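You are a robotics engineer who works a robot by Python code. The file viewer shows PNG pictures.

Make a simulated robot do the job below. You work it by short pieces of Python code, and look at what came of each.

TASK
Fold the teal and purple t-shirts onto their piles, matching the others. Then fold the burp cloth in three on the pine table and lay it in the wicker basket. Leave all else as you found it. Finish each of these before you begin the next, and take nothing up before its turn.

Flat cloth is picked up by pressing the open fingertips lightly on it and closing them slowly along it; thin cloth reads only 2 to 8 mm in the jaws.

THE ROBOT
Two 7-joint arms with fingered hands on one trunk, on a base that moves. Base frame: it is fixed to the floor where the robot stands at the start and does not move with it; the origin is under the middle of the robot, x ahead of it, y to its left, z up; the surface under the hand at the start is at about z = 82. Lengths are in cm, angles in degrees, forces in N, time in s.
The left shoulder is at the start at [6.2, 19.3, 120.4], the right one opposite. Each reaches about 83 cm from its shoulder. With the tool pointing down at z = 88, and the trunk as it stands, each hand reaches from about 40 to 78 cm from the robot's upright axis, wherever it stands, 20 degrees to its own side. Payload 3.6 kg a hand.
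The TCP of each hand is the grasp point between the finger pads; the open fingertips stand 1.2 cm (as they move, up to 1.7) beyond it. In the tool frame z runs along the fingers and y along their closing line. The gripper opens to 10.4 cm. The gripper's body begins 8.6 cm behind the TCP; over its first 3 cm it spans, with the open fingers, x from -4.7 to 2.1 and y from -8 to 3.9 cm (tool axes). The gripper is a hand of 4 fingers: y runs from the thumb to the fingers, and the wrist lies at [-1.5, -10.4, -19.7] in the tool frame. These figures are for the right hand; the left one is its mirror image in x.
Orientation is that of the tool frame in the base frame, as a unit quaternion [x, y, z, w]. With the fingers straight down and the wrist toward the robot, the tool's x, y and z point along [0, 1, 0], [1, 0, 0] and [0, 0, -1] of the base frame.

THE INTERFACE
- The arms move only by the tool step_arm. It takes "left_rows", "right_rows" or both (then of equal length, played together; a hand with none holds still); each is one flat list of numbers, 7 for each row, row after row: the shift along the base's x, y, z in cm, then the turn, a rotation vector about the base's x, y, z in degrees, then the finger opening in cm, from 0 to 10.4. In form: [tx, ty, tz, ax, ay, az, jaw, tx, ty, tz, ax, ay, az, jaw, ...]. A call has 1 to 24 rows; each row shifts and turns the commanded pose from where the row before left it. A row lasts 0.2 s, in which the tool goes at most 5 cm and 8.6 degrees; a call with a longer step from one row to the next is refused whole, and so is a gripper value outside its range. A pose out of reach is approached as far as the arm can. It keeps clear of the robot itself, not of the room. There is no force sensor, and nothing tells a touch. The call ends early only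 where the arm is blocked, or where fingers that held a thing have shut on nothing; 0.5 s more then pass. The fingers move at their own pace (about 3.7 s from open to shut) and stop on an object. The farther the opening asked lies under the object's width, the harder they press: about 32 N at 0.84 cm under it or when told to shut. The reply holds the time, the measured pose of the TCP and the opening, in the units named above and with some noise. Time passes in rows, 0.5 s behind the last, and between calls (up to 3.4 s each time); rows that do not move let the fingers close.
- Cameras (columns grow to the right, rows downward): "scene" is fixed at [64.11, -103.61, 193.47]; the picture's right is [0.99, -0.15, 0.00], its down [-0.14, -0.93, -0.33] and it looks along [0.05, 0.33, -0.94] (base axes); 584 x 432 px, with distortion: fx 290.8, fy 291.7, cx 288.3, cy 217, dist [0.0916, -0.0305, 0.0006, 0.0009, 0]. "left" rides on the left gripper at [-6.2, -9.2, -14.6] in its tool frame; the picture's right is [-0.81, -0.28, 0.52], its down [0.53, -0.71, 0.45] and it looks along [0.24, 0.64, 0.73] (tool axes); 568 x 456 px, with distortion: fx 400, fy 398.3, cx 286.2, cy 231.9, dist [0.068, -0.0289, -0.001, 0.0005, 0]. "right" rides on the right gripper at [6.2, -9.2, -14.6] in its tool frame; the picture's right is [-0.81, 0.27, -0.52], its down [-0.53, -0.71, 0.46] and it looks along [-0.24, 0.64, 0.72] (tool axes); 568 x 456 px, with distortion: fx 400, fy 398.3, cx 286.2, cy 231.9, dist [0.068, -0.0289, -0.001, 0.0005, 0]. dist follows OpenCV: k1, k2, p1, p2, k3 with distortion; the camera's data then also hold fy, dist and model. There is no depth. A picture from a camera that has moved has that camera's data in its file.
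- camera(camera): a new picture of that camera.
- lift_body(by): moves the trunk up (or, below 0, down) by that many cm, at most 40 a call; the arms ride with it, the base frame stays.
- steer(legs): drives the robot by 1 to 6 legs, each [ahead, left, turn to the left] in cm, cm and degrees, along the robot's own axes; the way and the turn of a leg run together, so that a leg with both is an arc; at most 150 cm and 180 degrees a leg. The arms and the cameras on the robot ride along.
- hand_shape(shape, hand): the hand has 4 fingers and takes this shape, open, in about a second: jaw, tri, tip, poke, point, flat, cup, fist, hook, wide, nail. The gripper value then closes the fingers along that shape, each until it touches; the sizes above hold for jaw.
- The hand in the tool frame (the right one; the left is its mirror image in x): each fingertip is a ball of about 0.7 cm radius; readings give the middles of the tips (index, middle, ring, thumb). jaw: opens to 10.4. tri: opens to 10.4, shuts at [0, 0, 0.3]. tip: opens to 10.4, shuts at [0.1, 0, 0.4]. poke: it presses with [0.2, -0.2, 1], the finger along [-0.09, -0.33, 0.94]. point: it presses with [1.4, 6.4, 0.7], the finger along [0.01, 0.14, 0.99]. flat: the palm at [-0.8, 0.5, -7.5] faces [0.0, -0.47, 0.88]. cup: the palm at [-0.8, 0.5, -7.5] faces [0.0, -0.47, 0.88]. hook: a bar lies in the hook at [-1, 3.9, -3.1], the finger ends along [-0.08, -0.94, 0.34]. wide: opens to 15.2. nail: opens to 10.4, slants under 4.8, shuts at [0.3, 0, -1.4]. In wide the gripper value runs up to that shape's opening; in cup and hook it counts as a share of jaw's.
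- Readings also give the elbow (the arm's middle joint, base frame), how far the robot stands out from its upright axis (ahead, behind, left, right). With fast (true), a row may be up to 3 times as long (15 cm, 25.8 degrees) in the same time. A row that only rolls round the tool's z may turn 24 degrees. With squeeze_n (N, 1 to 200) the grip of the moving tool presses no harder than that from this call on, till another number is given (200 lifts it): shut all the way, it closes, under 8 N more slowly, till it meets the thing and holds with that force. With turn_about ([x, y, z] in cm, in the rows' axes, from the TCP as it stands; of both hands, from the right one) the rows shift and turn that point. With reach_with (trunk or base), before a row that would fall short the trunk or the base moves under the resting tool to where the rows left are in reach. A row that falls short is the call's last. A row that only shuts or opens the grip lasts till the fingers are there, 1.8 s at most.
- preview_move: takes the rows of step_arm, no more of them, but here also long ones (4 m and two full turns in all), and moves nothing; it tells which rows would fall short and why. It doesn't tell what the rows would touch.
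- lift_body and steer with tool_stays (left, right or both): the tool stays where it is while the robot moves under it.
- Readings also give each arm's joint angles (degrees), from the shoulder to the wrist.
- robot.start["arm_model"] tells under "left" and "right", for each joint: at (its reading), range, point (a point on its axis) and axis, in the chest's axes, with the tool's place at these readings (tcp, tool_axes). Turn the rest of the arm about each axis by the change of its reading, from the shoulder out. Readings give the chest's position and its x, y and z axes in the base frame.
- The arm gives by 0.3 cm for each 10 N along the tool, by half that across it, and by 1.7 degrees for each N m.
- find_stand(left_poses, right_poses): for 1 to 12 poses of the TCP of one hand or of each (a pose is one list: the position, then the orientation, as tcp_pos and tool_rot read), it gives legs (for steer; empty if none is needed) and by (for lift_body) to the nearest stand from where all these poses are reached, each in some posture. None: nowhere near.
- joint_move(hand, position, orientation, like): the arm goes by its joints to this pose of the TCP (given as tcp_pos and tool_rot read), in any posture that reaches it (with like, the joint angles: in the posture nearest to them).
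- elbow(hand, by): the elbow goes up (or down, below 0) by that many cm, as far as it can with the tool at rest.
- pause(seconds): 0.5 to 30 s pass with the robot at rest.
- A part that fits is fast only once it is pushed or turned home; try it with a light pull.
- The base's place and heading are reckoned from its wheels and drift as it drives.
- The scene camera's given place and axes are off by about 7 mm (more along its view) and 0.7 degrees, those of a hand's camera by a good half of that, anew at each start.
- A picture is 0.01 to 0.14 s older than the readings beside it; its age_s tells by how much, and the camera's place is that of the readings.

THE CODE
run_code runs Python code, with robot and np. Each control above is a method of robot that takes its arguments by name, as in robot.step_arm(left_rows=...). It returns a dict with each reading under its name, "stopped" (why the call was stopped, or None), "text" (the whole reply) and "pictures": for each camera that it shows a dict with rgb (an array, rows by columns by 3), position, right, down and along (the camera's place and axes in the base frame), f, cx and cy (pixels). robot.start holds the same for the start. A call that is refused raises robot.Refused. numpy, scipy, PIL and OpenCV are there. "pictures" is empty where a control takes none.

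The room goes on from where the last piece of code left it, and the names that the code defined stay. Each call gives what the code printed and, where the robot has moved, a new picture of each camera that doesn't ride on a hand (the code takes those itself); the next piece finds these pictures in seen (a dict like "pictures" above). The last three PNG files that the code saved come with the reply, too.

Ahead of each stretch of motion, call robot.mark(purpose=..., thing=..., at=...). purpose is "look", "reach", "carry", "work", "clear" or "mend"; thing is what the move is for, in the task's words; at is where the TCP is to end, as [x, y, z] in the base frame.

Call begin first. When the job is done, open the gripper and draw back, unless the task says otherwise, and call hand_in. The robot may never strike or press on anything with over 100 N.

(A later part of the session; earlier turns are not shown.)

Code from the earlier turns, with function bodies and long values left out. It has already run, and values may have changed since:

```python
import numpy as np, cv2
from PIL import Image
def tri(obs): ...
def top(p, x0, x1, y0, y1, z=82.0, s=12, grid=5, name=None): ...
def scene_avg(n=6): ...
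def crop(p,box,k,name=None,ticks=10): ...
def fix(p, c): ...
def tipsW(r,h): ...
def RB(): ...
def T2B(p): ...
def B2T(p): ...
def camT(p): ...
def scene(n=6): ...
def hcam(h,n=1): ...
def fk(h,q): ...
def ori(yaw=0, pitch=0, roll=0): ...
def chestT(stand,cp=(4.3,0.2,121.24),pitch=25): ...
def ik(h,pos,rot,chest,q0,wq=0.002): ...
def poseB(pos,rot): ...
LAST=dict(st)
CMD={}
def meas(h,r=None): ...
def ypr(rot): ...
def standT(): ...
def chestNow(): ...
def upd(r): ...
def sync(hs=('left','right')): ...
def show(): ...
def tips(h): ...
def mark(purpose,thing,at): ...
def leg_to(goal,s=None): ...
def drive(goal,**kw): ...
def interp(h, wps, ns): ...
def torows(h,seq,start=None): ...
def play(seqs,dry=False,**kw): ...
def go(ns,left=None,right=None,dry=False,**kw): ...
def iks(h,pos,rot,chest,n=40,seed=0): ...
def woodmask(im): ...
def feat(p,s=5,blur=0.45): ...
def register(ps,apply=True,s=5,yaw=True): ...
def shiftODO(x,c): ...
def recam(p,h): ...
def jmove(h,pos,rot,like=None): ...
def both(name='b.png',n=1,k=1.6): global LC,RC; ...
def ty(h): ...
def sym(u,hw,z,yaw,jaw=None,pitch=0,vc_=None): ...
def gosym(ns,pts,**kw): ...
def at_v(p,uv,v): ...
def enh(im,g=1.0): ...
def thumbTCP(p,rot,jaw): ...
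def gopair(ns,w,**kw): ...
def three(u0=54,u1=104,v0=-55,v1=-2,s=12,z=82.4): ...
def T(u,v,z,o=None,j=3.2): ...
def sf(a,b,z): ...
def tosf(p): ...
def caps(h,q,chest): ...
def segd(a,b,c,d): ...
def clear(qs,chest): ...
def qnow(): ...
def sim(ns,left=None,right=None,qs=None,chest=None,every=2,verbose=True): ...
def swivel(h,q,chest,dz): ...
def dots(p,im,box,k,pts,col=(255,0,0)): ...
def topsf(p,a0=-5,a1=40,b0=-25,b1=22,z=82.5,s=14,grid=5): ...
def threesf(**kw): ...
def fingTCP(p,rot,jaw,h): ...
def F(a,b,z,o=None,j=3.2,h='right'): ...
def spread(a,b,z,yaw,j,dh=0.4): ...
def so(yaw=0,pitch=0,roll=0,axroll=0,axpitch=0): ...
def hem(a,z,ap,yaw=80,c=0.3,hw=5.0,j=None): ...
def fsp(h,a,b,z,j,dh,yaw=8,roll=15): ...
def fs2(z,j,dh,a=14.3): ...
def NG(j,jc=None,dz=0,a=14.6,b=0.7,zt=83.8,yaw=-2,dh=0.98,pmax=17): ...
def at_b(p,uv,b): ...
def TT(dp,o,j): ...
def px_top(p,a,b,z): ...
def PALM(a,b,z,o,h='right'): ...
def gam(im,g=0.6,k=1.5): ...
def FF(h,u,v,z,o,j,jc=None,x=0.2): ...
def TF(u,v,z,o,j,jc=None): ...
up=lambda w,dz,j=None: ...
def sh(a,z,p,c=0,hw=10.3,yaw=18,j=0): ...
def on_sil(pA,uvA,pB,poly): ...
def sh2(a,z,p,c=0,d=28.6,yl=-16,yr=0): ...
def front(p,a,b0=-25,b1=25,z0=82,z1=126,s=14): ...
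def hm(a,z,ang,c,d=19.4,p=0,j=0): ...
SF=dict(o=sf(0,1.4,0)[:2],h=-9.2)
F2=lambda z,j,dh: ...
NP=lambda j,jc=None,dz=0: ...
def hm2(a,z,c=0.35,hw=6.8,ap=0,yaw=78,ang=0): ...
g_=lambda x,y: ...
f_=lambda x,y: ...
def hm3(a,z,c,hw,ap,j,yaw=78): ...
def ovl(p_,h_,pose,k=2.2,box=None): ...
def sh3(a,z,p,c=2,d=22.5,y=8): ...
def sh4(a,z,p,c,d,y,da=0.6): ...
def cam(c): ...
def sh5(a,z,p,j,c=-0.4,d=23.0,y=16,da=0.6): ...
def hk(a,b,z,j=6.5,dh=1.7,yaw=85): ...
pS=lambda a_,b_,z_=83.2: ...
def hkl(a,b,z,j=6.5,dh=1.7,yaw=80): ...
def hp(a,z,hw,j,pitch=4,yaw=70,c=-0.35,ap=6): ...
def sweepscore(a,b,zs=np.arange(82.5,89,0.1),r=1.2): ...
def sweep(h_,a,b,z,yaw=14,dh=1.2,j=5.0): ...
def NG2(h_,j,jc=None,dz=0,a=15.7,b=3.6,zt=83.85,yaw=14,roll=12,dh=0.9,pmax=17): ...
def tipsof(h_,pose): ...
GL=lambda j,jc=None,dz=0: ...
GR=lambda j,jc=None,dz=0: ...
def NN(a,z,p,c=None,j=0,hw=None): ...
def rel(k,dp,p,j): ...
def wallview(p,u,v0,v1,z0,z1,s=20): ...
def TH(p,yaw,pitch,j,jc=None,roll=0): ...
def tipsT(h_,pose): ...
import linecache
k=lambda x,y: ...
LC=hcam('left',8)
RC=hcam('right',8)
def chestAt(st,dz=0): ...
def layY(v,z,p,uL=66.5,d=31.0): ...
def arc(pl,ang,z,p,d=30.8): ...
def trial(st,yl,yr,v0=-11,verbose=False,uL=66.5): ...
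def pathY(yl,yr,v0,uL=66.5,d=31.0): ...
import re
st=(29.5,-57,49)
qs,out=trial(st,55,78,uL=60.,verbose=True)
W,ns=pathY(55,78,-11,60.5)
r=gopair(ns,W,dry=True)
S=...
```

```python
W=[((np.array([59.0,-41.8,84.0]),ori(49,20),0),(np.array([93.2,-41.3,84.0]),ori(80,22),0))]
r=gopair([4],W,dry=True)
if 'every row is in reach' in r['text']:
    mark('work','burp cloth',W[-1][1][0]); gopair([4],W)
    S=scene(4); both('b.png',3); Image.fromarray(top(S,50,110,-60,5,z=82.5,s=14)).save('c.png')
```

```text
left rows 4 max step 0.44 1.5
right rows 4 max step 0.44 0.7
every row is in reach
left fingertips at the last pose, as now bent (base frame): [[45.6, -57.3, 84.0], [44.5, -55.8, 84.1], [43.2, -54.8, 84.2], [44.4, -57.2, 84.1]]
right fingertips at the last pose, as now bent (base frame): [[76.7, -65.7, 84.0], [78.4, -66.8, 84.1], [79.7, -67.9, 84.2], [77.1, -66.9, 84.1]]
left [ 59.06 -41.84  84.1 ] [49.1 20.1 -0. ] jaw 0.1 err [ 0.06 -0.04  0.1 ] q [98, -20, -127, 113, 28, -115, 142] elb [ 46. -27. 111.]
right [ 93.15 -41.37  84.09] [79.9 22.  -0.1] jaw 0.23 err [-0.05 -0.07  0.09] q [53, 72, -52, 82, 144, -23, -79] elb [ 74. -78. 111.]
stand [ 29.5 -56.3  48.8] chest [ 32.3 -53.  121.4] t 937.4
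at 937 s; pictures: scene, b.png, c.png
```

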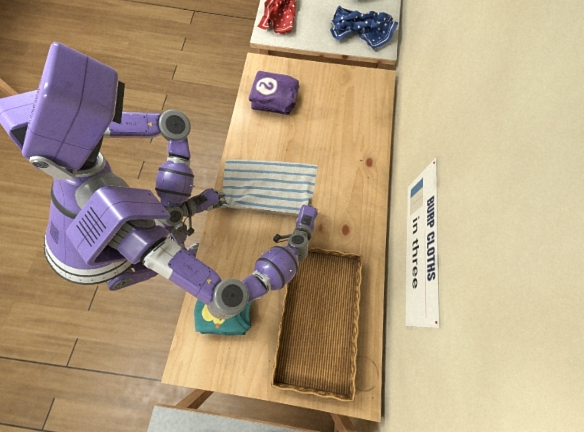

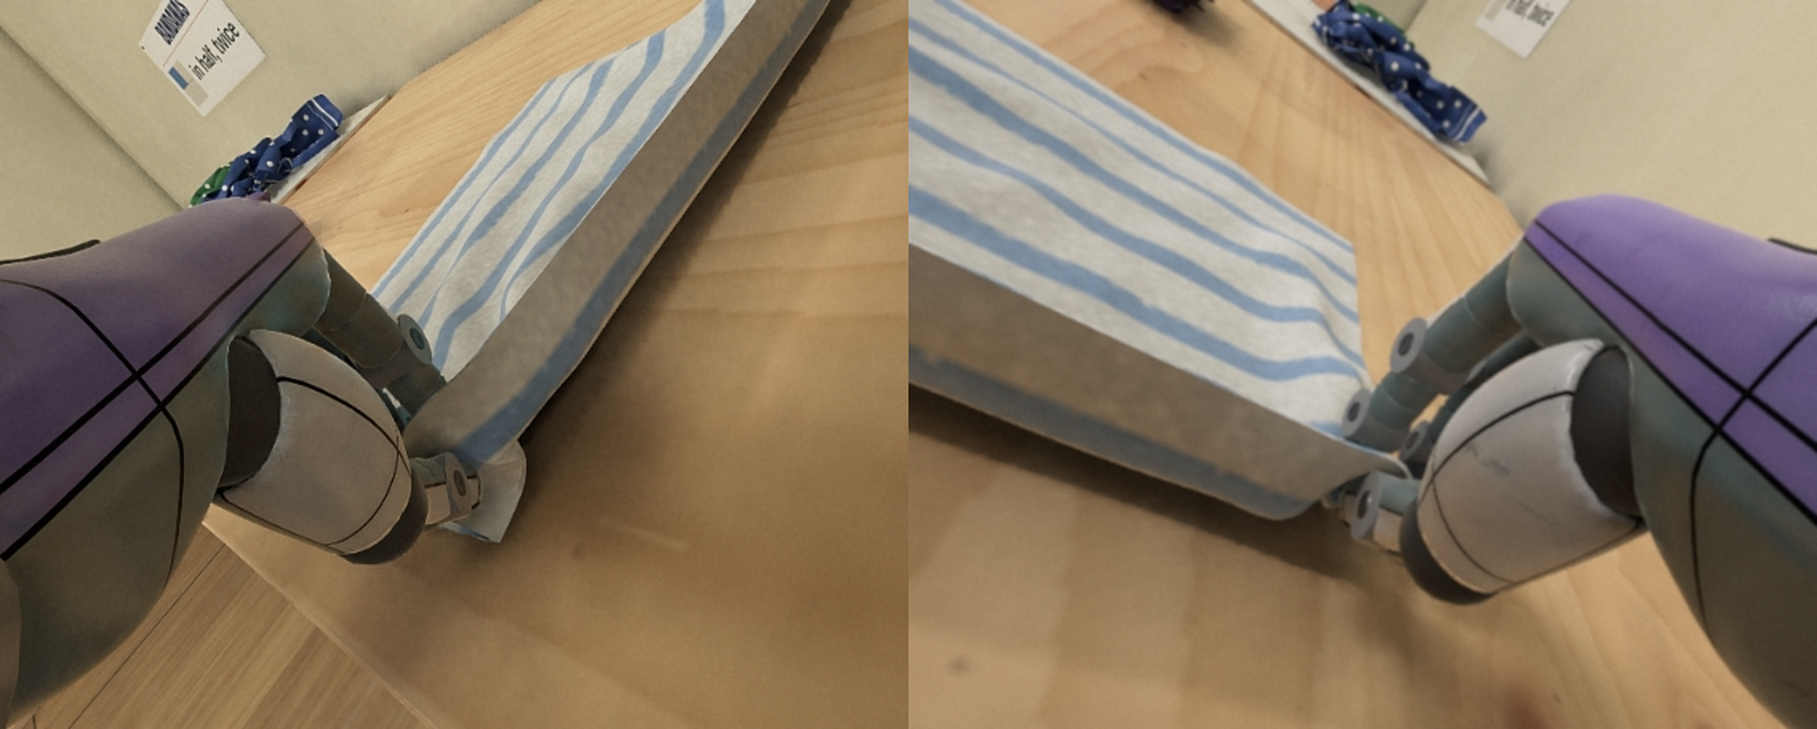

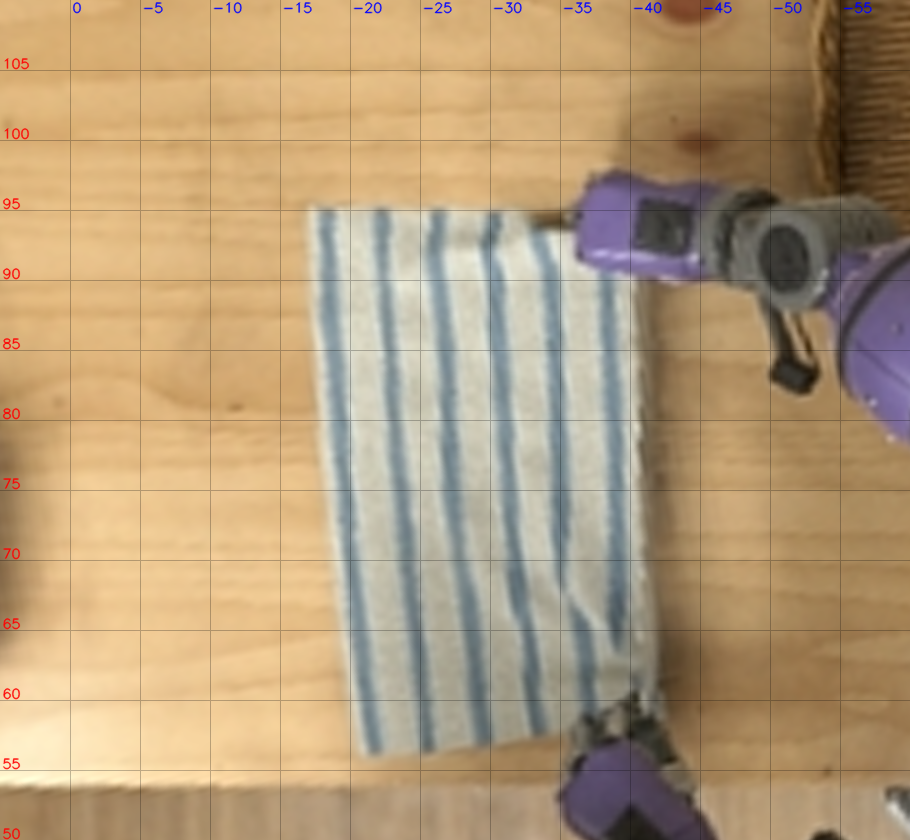

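```python
W=[((np.array([58.7,-42.5,84.5]),ori(48,18),3.8),(np.array([93.0,-42.4,84.5]),ori(80,20),3.8)),
   ((np.array([58.0,-44.5,85.6]),ori(42,16),3.8),(np.array([92.8,-45.0,85.6]),ori(80,18),3.8)),
   ((np.array([57.8,-44.5,91]),ori(42,14),3.8),(np.array([92.0,-45.0,91]),ori(78,14),3.8))]
ns=[7,3,3]
sim(ns,left=[x[0] for x in W],right=[x[1] for x in W],every=3); r=gopair(ns,W,dry=True)
if 'every row is in reach' in r['text']:
    mark('clear','burp cloth',W[-1][1][0]); gopair(ns,W)
    S=scene(4); both('b.png',3); Image.fromarray(top(S,50,110,-60,5,z=82.5,s=14)).save('c.png')
```

```text
0:14.2 fore2-upper e0.0 low88palm | 3:13.9 fore2-upper e0.0 low88palm | 6:13.3 fore2-upper e0.0 low89palm | 9:11.8 fore2-upper e0.0 low90palm | 12:7.1 fore2-upper e0.0 low96palm
{'left': [108, -18, -115, 125, 37, -115, 137], 'right': [60, 86, -56, 96, 120, -25, -46]}
left rows 13 max step 2.38 2.1
right rows 13 max step 2.41 1.5
every row is in reach
left fingertips at the last pose, as now bent (base frame): [[43.6, -59.7, 90.9], [42.7, -58.1, 91.0], [41.6, -56.8, 91.1], [42.5, -59.4, 91.1]]
right fingertips at the last pose, as now bent (base frame): [[74.5, -68.9, 90.9], [76.2, -70.1, 91.0], [77.5, -71.2, 91.1], [74.9, -70.1, 91.1]]
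left [ 57.85 -44.55  91.07] [42.1 14.4 -0.2] jaw 3.61 err [ 0.05 -0.05  0.07] q [108, -18, -115, 125, 37, -115, 137] elb [ 47. -26. 116.]
right [ 91.96 -45.06  91.06] [78.3 14.  -0.2] jaw 3.8 err [-0.04 -0.06  0.06] q [64, 86, -60, 96, 121, -25, -47] elb [ 74. -82. 118.]
stand [ 29.5 -56.3  48.8] chest [ 32.3 -53.  121.3] t 940.5
at 940 s; pictures: scene, b.png, c.png
```

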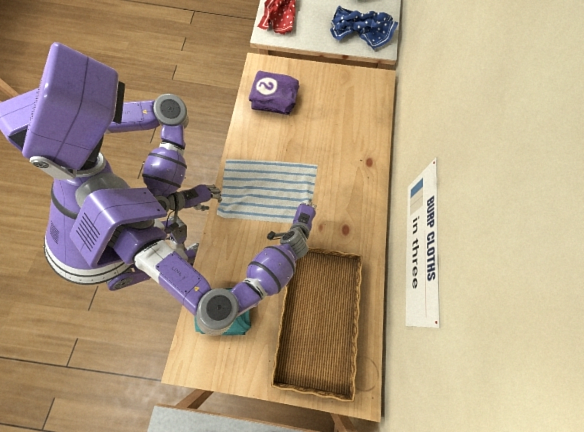

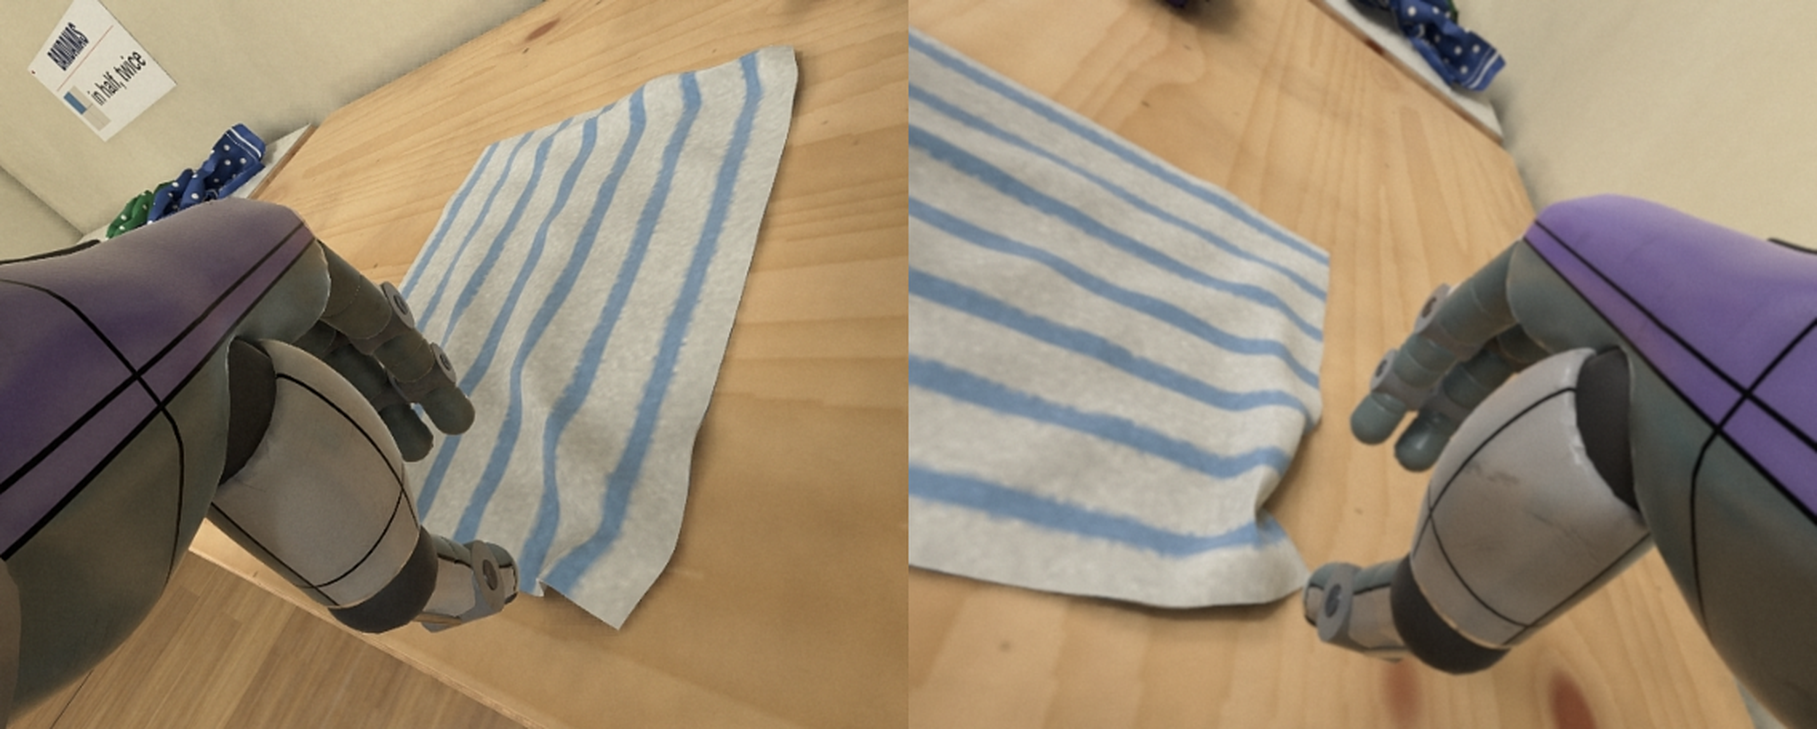

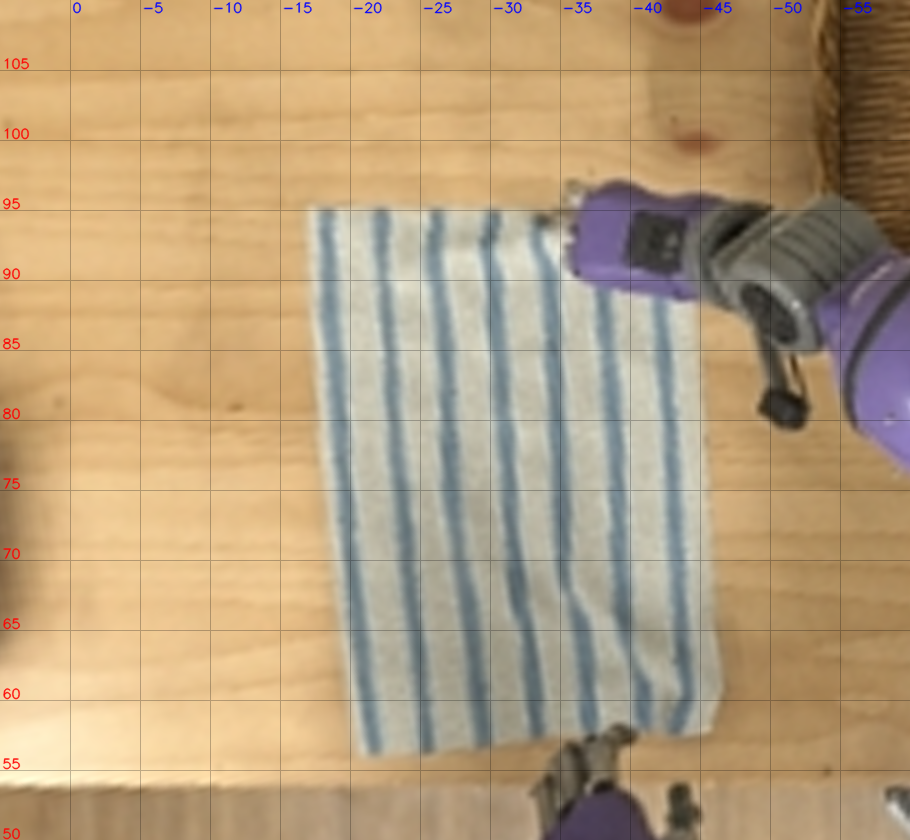

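```python
SF['o']=np.array([56.8,-33.3]); SF['h']=4.0
s0=standT(); hh=np.radians(s0[2]); fw=np.array([np.cos(hh),np.sin(hh)]); lf=np.array([-np.sin(hh),np.cos(hh)])
W=[((np.r_[s0[:2]+42*fw+10.5*lf,97],ori(s0[2]-6,0),3.6),(np.r_[s0[:2]+42*fw-10.5*lf,97],ori(s0[2]+6,0),3.6))]
mid=((CMD['left'][0]*0.6+W[0][0][0]*0.4)+[0,0,2],ori(42,8),3.6),((CMD['right'][0]*0.6+W[0][1][0]*0.4)+[0,0,2],ori(68,8),3.6)
W=[mid]+W; ns=[5,7]
sim(ns,left=[x[0] for x in W],right=[x[1] for x in W],every=2); r=gopair(ns,W,dry=True)
goal=tuple(sf(-36.8,0,0)[:2])+(4.0,); print(goal,leg_to(goal))
```

```text
1:8.8 fore2-upper e0.0 low98palm | 3:11.3 cam-upper e0.0 low100palm | 5:14.5 cam-upper e0.0 low101palm | 7:11.3 cam-cam e0.0 low102palm | 9:8.5 cam-cam e0.0 low102palm | 11:6.1 cam-cam e0.0 low102palm
{'left': [129, 48, -114, 139, 47, -73, 95], 'right': [80, 47, -61, 139, 39, -97, 69]}
left rows 12 max step 2.48 1.2
right rows 12 max step 2.66 2.3
every row is in reach
left fingertips at the last pose, as now bent (base frame): [[44.9, -30.8, 96.6], [44.2, -29.3, 96.6], [43.5, -27.8, 97.0], [39.9, -32.5, 96.7]]
right fingertips at the last pose, as now bent (base frame): [[54.9, -47.2, 96.7], [55.9, -48.6, 96.7], [57.0, -49.9, 97.1], [51.1, -50.9, 96.7]]
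(np.float64(20.089642950438467), np.float64(-35.86703823378381), 4.0) [0.65, 23.1, -44.82]
at 940 s; pictures: scene
```

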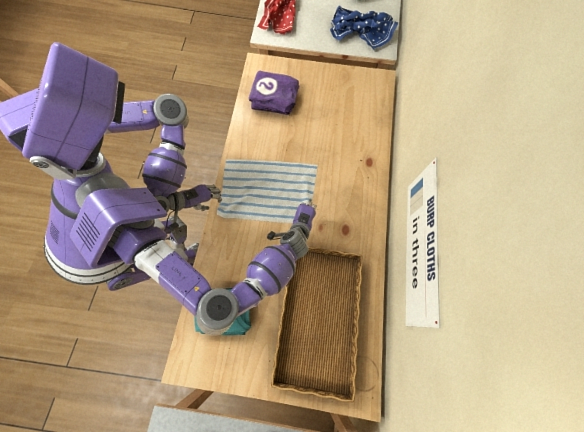

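```python
ch=chestAt(goal); qs,_=sim(ns,left=[x[0] for x in W],right=[x[1] for x in W],verbose=False); ok=True
for a_,z_,p_ in [(3.1,83,0),(15,95,5),(27,105,10),(40,92,22),(30,85,10)]:
    for h_,sg in (('left',1),('right',-1)):
        qs[h_],e_,_=ik(h_,sf(a_,9.6*sg,z_),so(-5*sg,p_),ch,qs[h_]); ok&=e_<0.1
        print(a_,h_,round(e_,2),np.round(qs[h_]).astype(int).tolist(),end=' ')
    print(round(clear(qs,ch)[0],1))
if ok:
    mark('reach','burp cloth',sf(3.1,-9.6,83)); gopair(ns,W); r=drive(goal); print(r['stopped'])
    both('b.png',4); x=register([LC,RC],apply=False); S=scene(4)
    Image.fromarray(np.hstack([topsf(p_,-5,44,-19,19,z=82.4,s=16) for p_ in (LC,RC,S)])).save('c.png')
```

```text
3.1 left 0.0 [107, 41, -123, 131, 20, -73, 107] 3.1 right 0.0 [64, 46, -75, 131, 14, -83, 74] 3.9
15 left 0.0 [123, 42, -113, 120, 42, -65, 90] 15 right 0.0 [82, 41, -64, 120, 32, -85, 62] 4.1
27 left 0.0 [130, 35, -106, 95, 57, -57, 69] 27 right 0.0 [96, 32, -60, 95, 39, -80, 48] 4.3
40 left 0.0 [108, 18, -107, 54, 34, -30, 76] 40 right 0.0 [89, 17, -65, 54, 22, -39, 46] 4.8
30 left 0.0 [106, 26, -110, 76, 35, -42, 80] 30 right 0.0 [81, 26, -67, 76, 24, -54, 51] 4.3
left [ 49.32 -17.76  97.03] [42.7  0.4 -0.2] jaw 3.58 err [0.03 0.02 0.03] q [125, 49, -110, 139, 46, -75, 93] elb [ 17.  -8. 124.]
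right [ 65.07 -31.63  97.03] [54.9 -0.   0. ] jaw 3.71 err [-0.02 -0.02  0.03] q [81, 47, -62, 139, 40, -97, 70] elb [ 77. -63. 109.]
stand [ 29.5 -56.3  48.8] chest [ 32.3 -53.  121.3] t 943.4
left [ 61.09 -22.19  97.08] [-1.1  0.6  0. ] jaw 3.58 err [0. 0. 0.] q [125, 49, -110, 139, 46, -76, 93] elb [ 45.   7. 124.]
right [ 62.83 -43.04  97.06] [11.2 -0.   0.2] jaw 3.71 err [0. 0. 0.] q [81, 47, -62, 139, 40, -97, 70] elb [ 50. -74. 109.]
stand [ 19.9 -36.4   5.2] chest [ 24.4 -35.8 121.3] t 946.1
None
reg [-0.5   0.14 -0.13] ncc 0.62 n 20929 c [106. -29.]
at 946 s; pictures: scene, b.png, c.png
```

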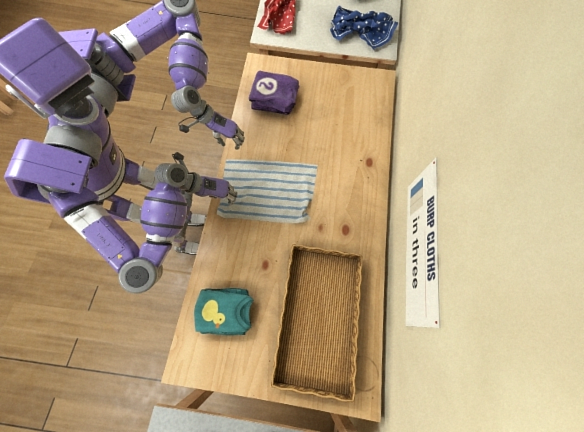

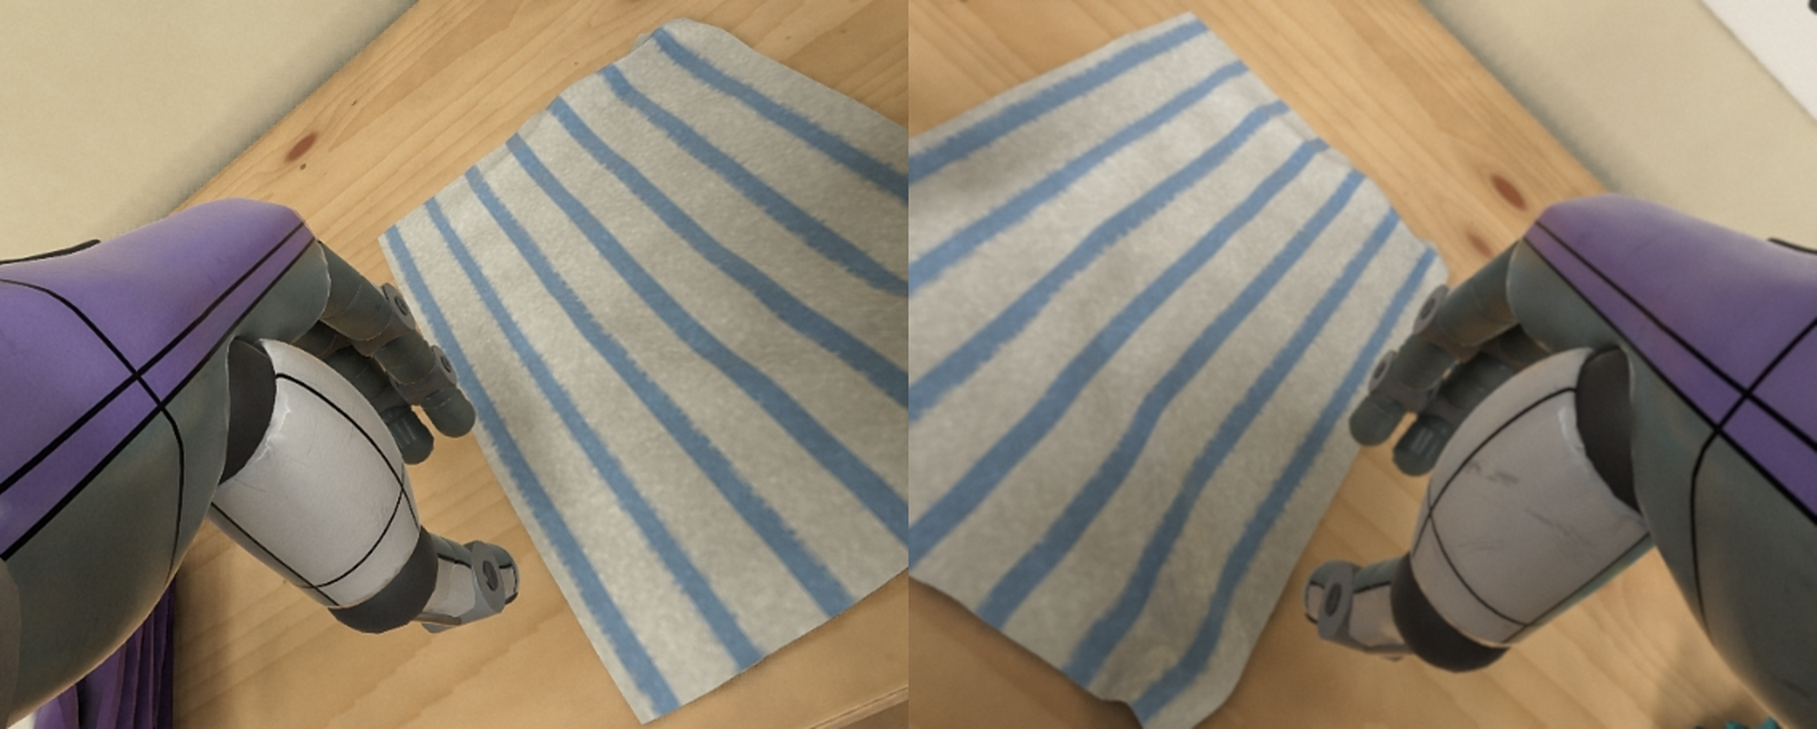

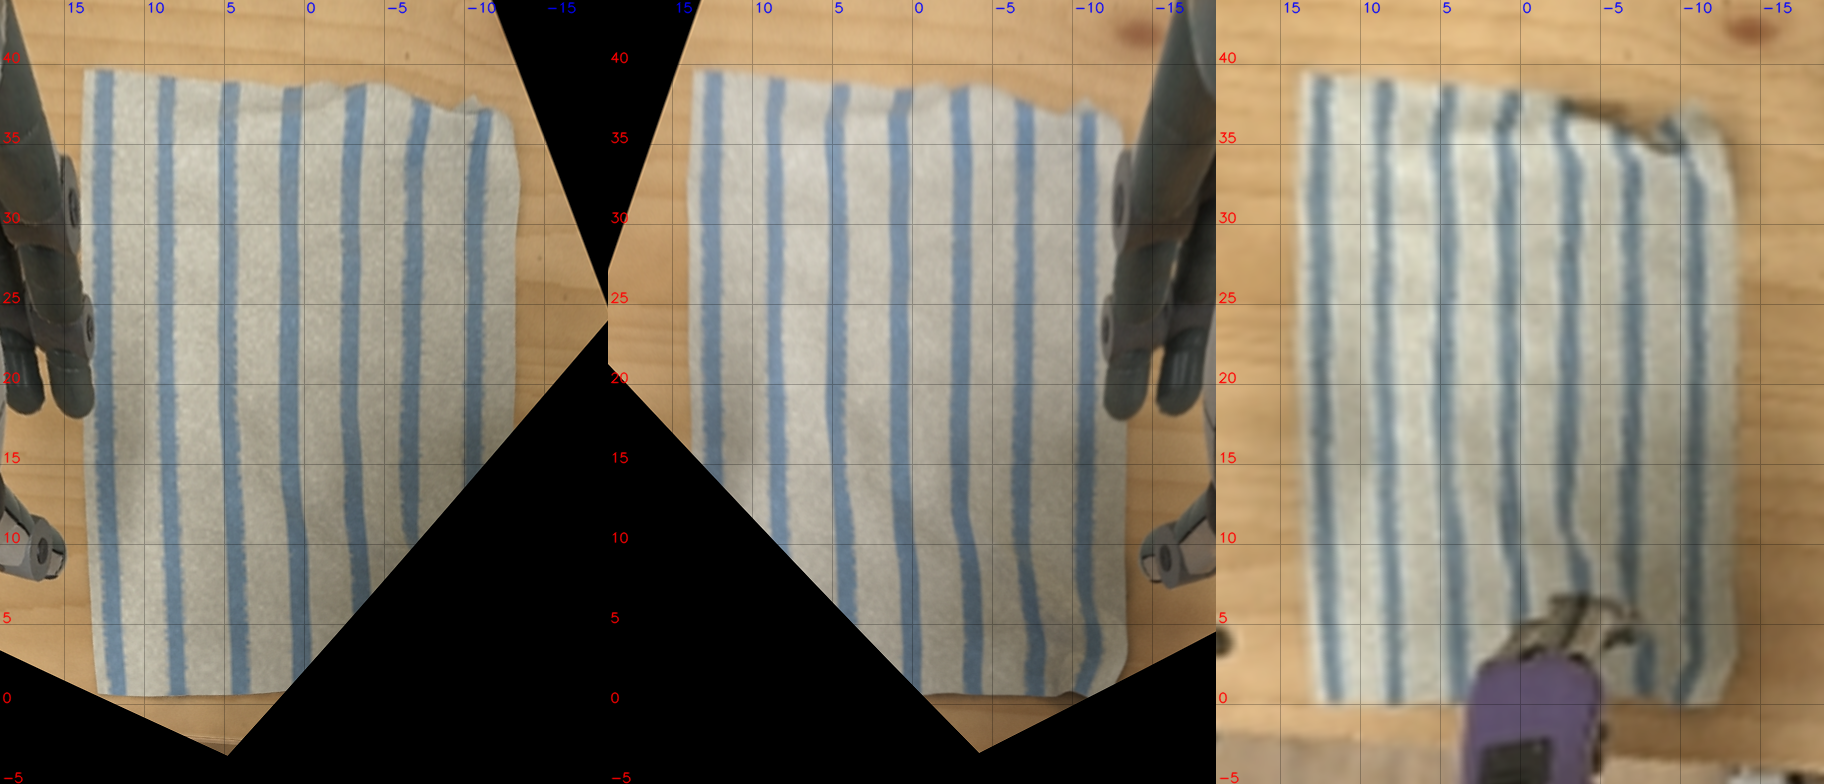

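```python
def ZP(a,z,p=0,j=0,ex=0,c=0.4,hw=8.9,da=0): return (sf(a+da,c+hw+ex,z),so(-8,p),j),(sf(a-da,c-hw-ex,z),so(8,p),j)
W=[ZP(3.95,86,0,3.3),ZP(3.95,83.0,0,3.3),ZP(3.95,83.0,0,0),ZP(3.95,83.0,0,0)]; ns=[4,4,9,3]
print(tipsT('left',W[1][0]),tipsT('right',W[1][1]))
sim(ns[:2],left=[x[0] for x in W[:2]],right=[x[1] for x in W[:2]]); r=gopair(ns,W,dry=True)
if 'every row is in reach' in r['text']:
    mark('reach','burp cloth',W[-1][1][0]); gopair(ns,W,squeeze_n=20)
    both('b.png',3); print(np.round(LAST['left_fingertips'],2),np.round(LAST['right_fingertips'],2))
```

```text
[[62.4, -24.5, 82.6], [62.5, -22.8, 82.6], [62.7, -21.2, 83.0], [57.7, -23.6, 82.7]] [[63.5, -40.4, 82.6], [63.9, -42.1, 82.6], [64.3, -43.7, 83.0], [59.0, -42.0, 82.7]]
1:4.3 cam-cam e0.0 low96palm | 3:3.7 cam-cam e0.0 low92palm | 5:3.7 cam-cam e0.0 low89palm | 7:3.7 cam-cam e0.0 low88palm
{'left': [105, 42, -120, 129, 20, -70, 101], 'right': [65, 45, -75, 129, 15, -82, 73]}
left rows 20 max step 3.7 0.7
right rows 20 max step 3.71 0.2
every row is in reach
left fingertips at the last pose, as now bent (base frame): [[52.9, -41.7, 82.6], [53.5, -40.1, 82.6], [54.2, -38.6, 83.0], [48.3, -39.2, 82.7]]
right fingertips at the last pose, as now bent (base frame): [[49.2, -57.2, 82.6], [49.1, -58.9, 82.6], [49.0, -60.6, 83.0], [44.1, -57.3, 82.7]]
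left [ 60.09 -23.69  83.2 ] [-3.8  0.  -0.2] jaw 0.7 err [-0.    0.06  0.2 ] q [105, 42, -119, 129, 21, -70, 100] elb [ 47.   5. 115.]
right [ 61.33 -41.41  83.18] [12.1  0.2  0. ] jaw 0.59 err [-0.    0.1   0.18] q [66, 45, -75, 130, 15, -82, 72] elb [ 46. -73. 103.]
stand [ 19.9 -36.4   5.2] chest [ 24.3 -35.7 121.3] t 951.7
[[-0.5   1.1   0.36]
 [ 1.1   0.88  0.3 ]
 [ 2.71  0.61 -0.02]
 [-0.07 -0.26  0.01]] [[ 0.64  1.06  0.33]
 [-1.02  0.76  0.18]
 [-2.7   0.58 -0.02]
 [ 0.14 -0.32  0.02]]
at 952 s; pictures: scene, b.png
```

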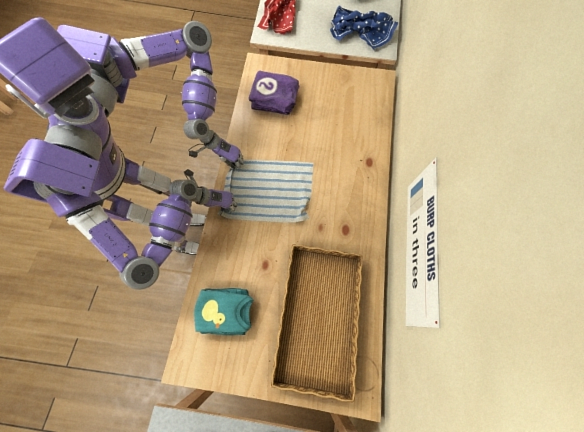

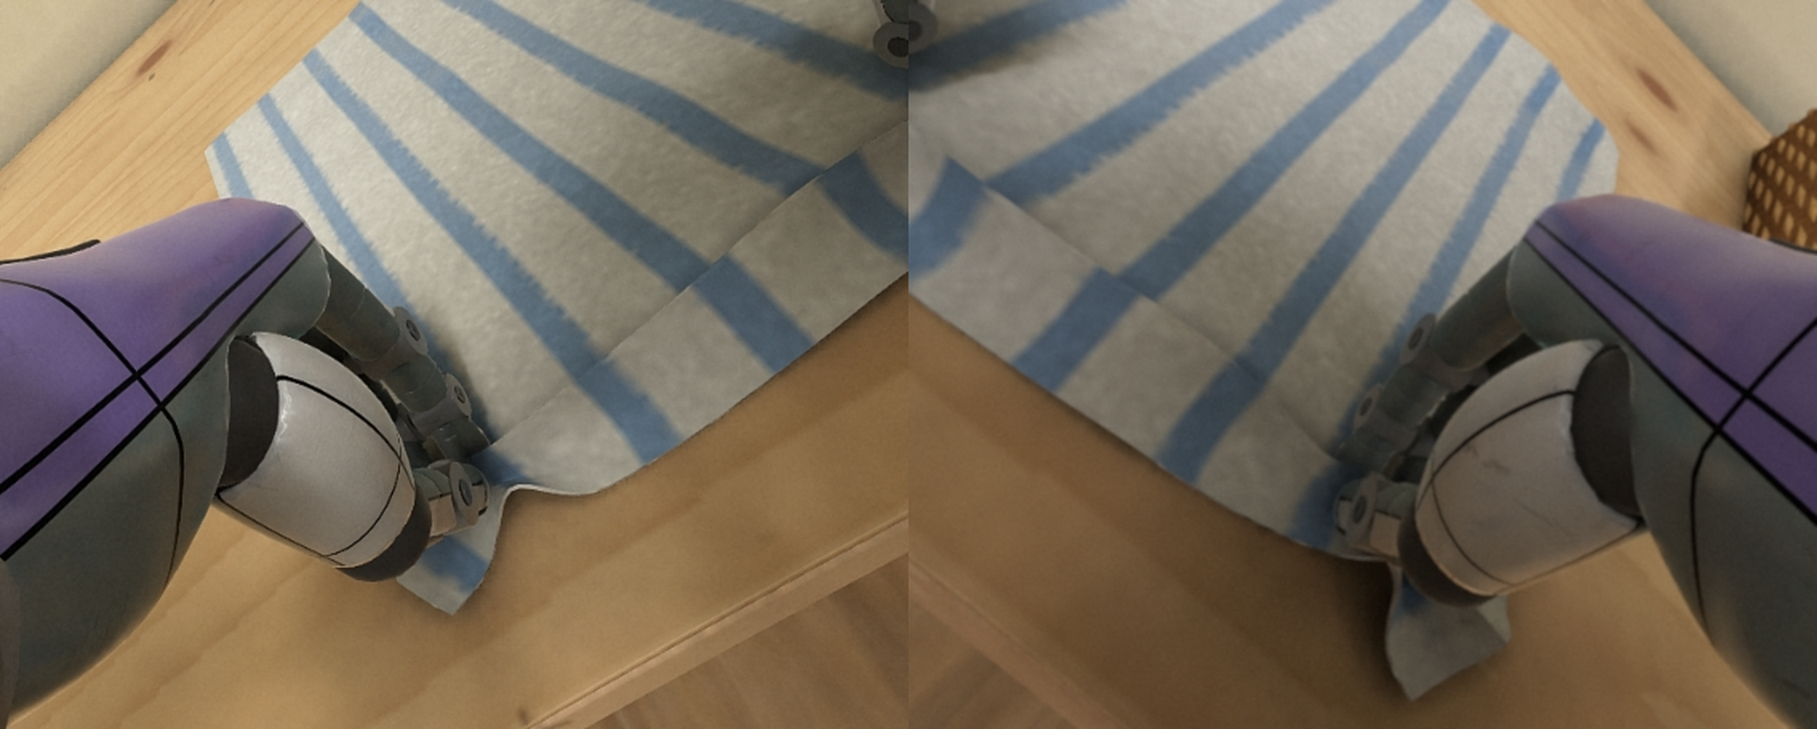

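```python
W=[ZP(5.2,88,2,ex=0.1),ZP(12,97,5,ex=0.2),ZP(20.5,105,8,ex=0.2)]; ns=[4,5,5]
sim(ns,left=[x[0] for x in W],right=[x[1] for x in W],every=3); r=gopair(ns,W,dry=True)
if 'every row is in reach' in r['text']:
    mark('work','burp cloth',W[-1][1][0]); gopair(ns,W)
    S=scene(5); both('b.png',3); Image.fromarray(np.hstack([topsf(p_,5,44,-19,19,z=82.4,s=16) for p_ in (LC,RC,S)])).save('c.png')
```

```text
1:3.8 cam-cam e0.0 low91palm | 4:4.1 cam-cam e0.0 low95palm | 7:4.4 cam-cam e0.0 low101palm | 10:4.5 cam-cam e0.0 low105upper | 13:4.6 cam-cam e0.0 low107upper
{'left': [130, 41, -104, 110, 57, -62, 72], 'right': [94, 37, -59, 111, 42, -87, 53]}
left rows 14 max step 2.51 0.6
right rows 14 max step 2.51 0.6
every row is in reach
left fingertips at the last pose, as now bent (base frame): [[67.8, -44.8, 104.7], [68.2, -43.1, 104.8], [68.5, -41.5, 105.1], [66.7, -43.8, 105.0]]
right fingertips at the last pose, as now bent (base frame): [[63.8, -61.1, 104.9], [63.4, -62.7, 104.9], [63.1, -64.3, 105.1], [62.5, -61.5, 105.0]]
left [ 76.6  -22.32 105.01] [-4.   7.9  0. ] jaw 0.4 err [0.02 0.07 0.01] q [131, 40, -105, 110, 57, -62, 72] elb [ 48.   4. 127.]
right [ 77.87 -40.55 104.99] [12.1  8.1  0. ] jaw 0.55 err [ 0.01 -0.   -0.01] q [94, 37, -59, 111, 42, -87, 53] elb [ 54. -69. 112.]
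stand [ 19.9 -36.4   5.2] chest [ 24.4 -35.7 121.2] t 955.7
at 956 s; pictures: scene, b.png, c.png
```

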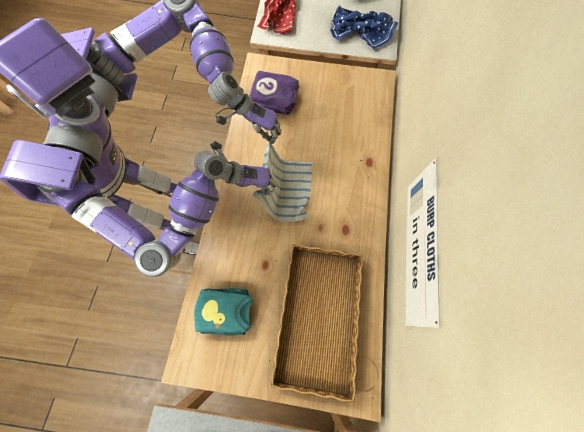

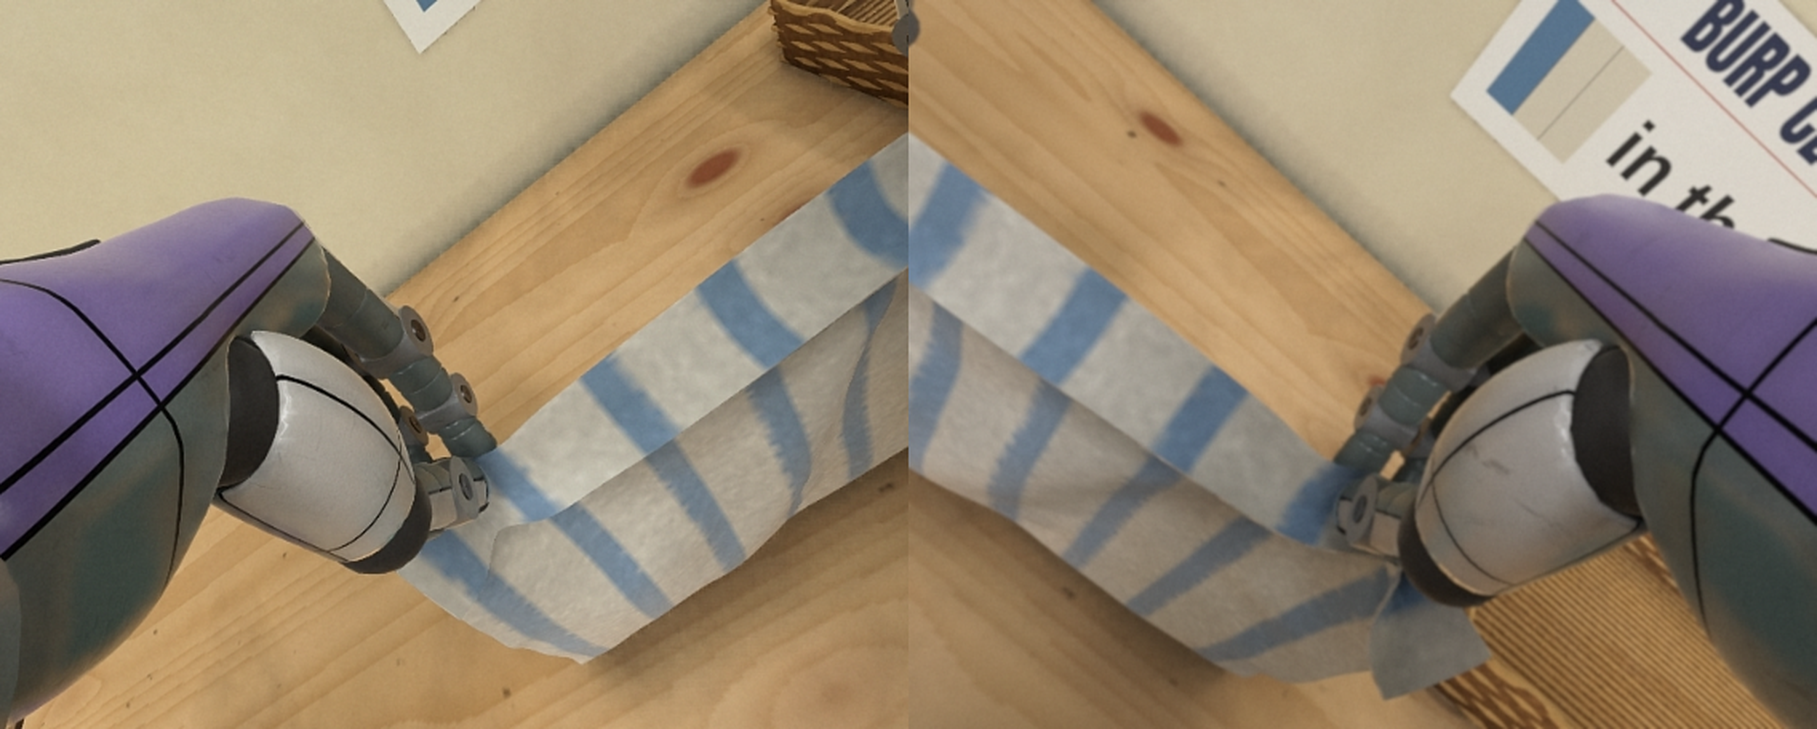

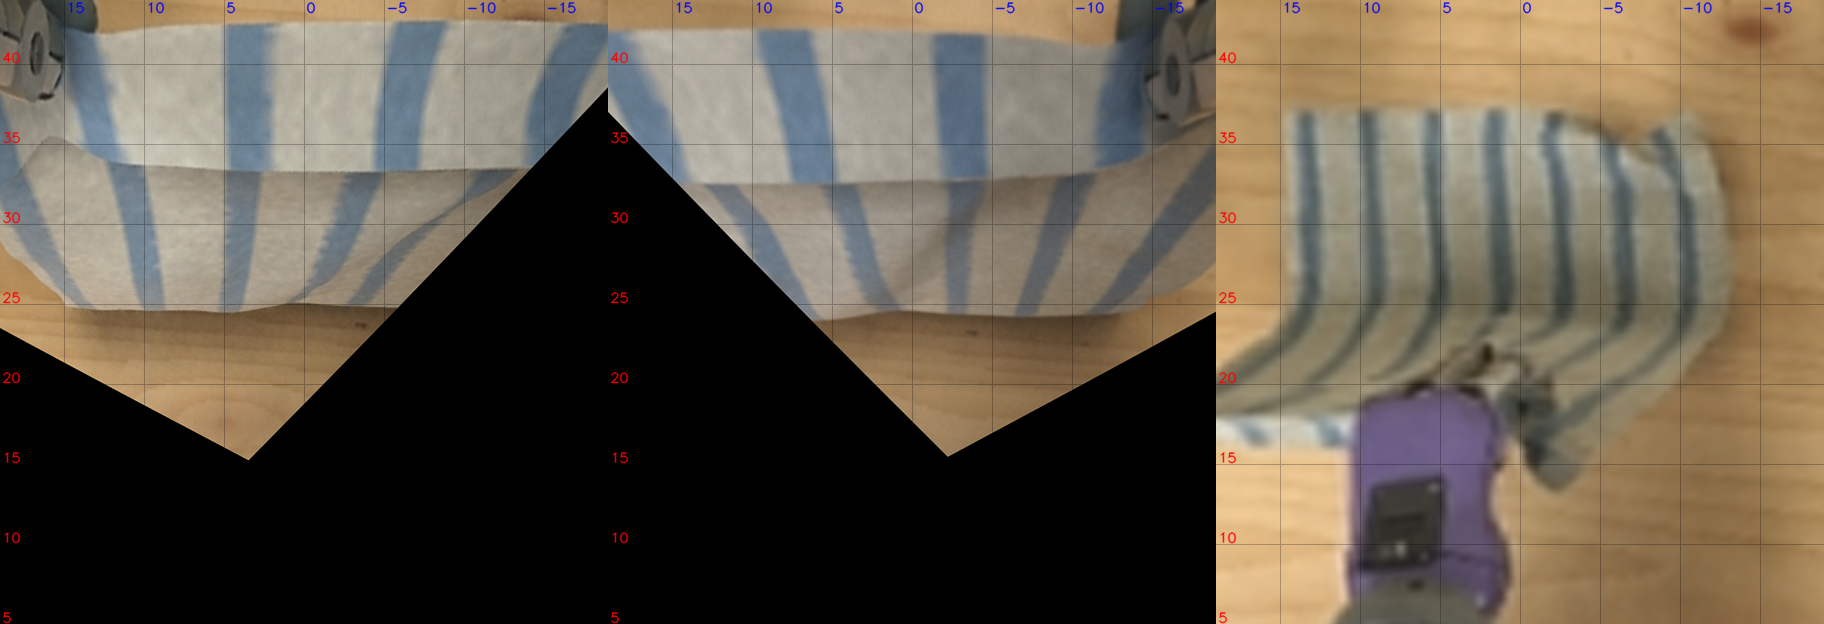

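```python
W=[ZP(25.8,105.2,10,ex=0.2),ZP(31.5,99.5,15,ex=0.2),ZP(37.2,93.6,20,ex=0.2)]; ns=[4,5,5]
sim(ns,left=[x[0] for x in W],right=[x[1] for x in W],every=3); r=gopair(ns,W,dry=True)
if 'every row is in reach' in r['text']:
    mark('work','burp cloth',W[-1][1][0]); gopair(ns,W)
    S=scene(5); both('b.png',3); Image.fromarray(np.hstack([topsf(p_,15,48,-19,19,z=83.2,s=16) for p_ in (LC,RC,S)])).save('c.png')
```

```text
1:4.7 cam-cam e0.0 low107upper | 4:4.8 cam-cam e0.0 low107upper | 7:5.0 cam-cam e0.0 low105upper | 10:5.2 cam-cam e0.0 low102palm | 13:5.4 cam-cam e0.0 low98palm
{'left': [111, 23, -106, 65, 37, -33, 72], 'right': [88, 23, -64, 68, 25, -47, 45]}
left rows 14 max step 1.87 1.0
right rows 14 max step 1.87 1.0
every row is in reach
left fingertips at the last pose, as now bent (base frame): [[84.0, -48.8, 93.6], [84.4, -46.9, 93.6], [84.5, -45.3, 93.7], [83.0, -47.8, 93.6]]
right fingertips at the last pose, as now bent (base frame): [[80.1, -64.9, 93.7], [79.6, -66.6, 93.7], [79.2, -68.2, 93.8], [78.8, -65.3, 93.5]]
left [ 93.26 -21.17  93.61] [-4.1 19.6 -0. ] jaw 0.4 err [0.01 0.06 0.01] q [111, 23, -107, 65, 38, -33, 71] elb [ 53.  -4. 118.]
right [ 94.51 -39.37  93.54] [12.  19.9 -0.2] jaw 0.55 err [-0.    0.01 -0.06] q [88, 22, -63, 67, 25, -47, 44] elb [ 56. -62. 108.]
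stand [ 19.9 -36.4   5.2] chest [ 24.3 -35.7 121.4] t 959.3
at 960 s; pictures: scene, b.png, c.png
```

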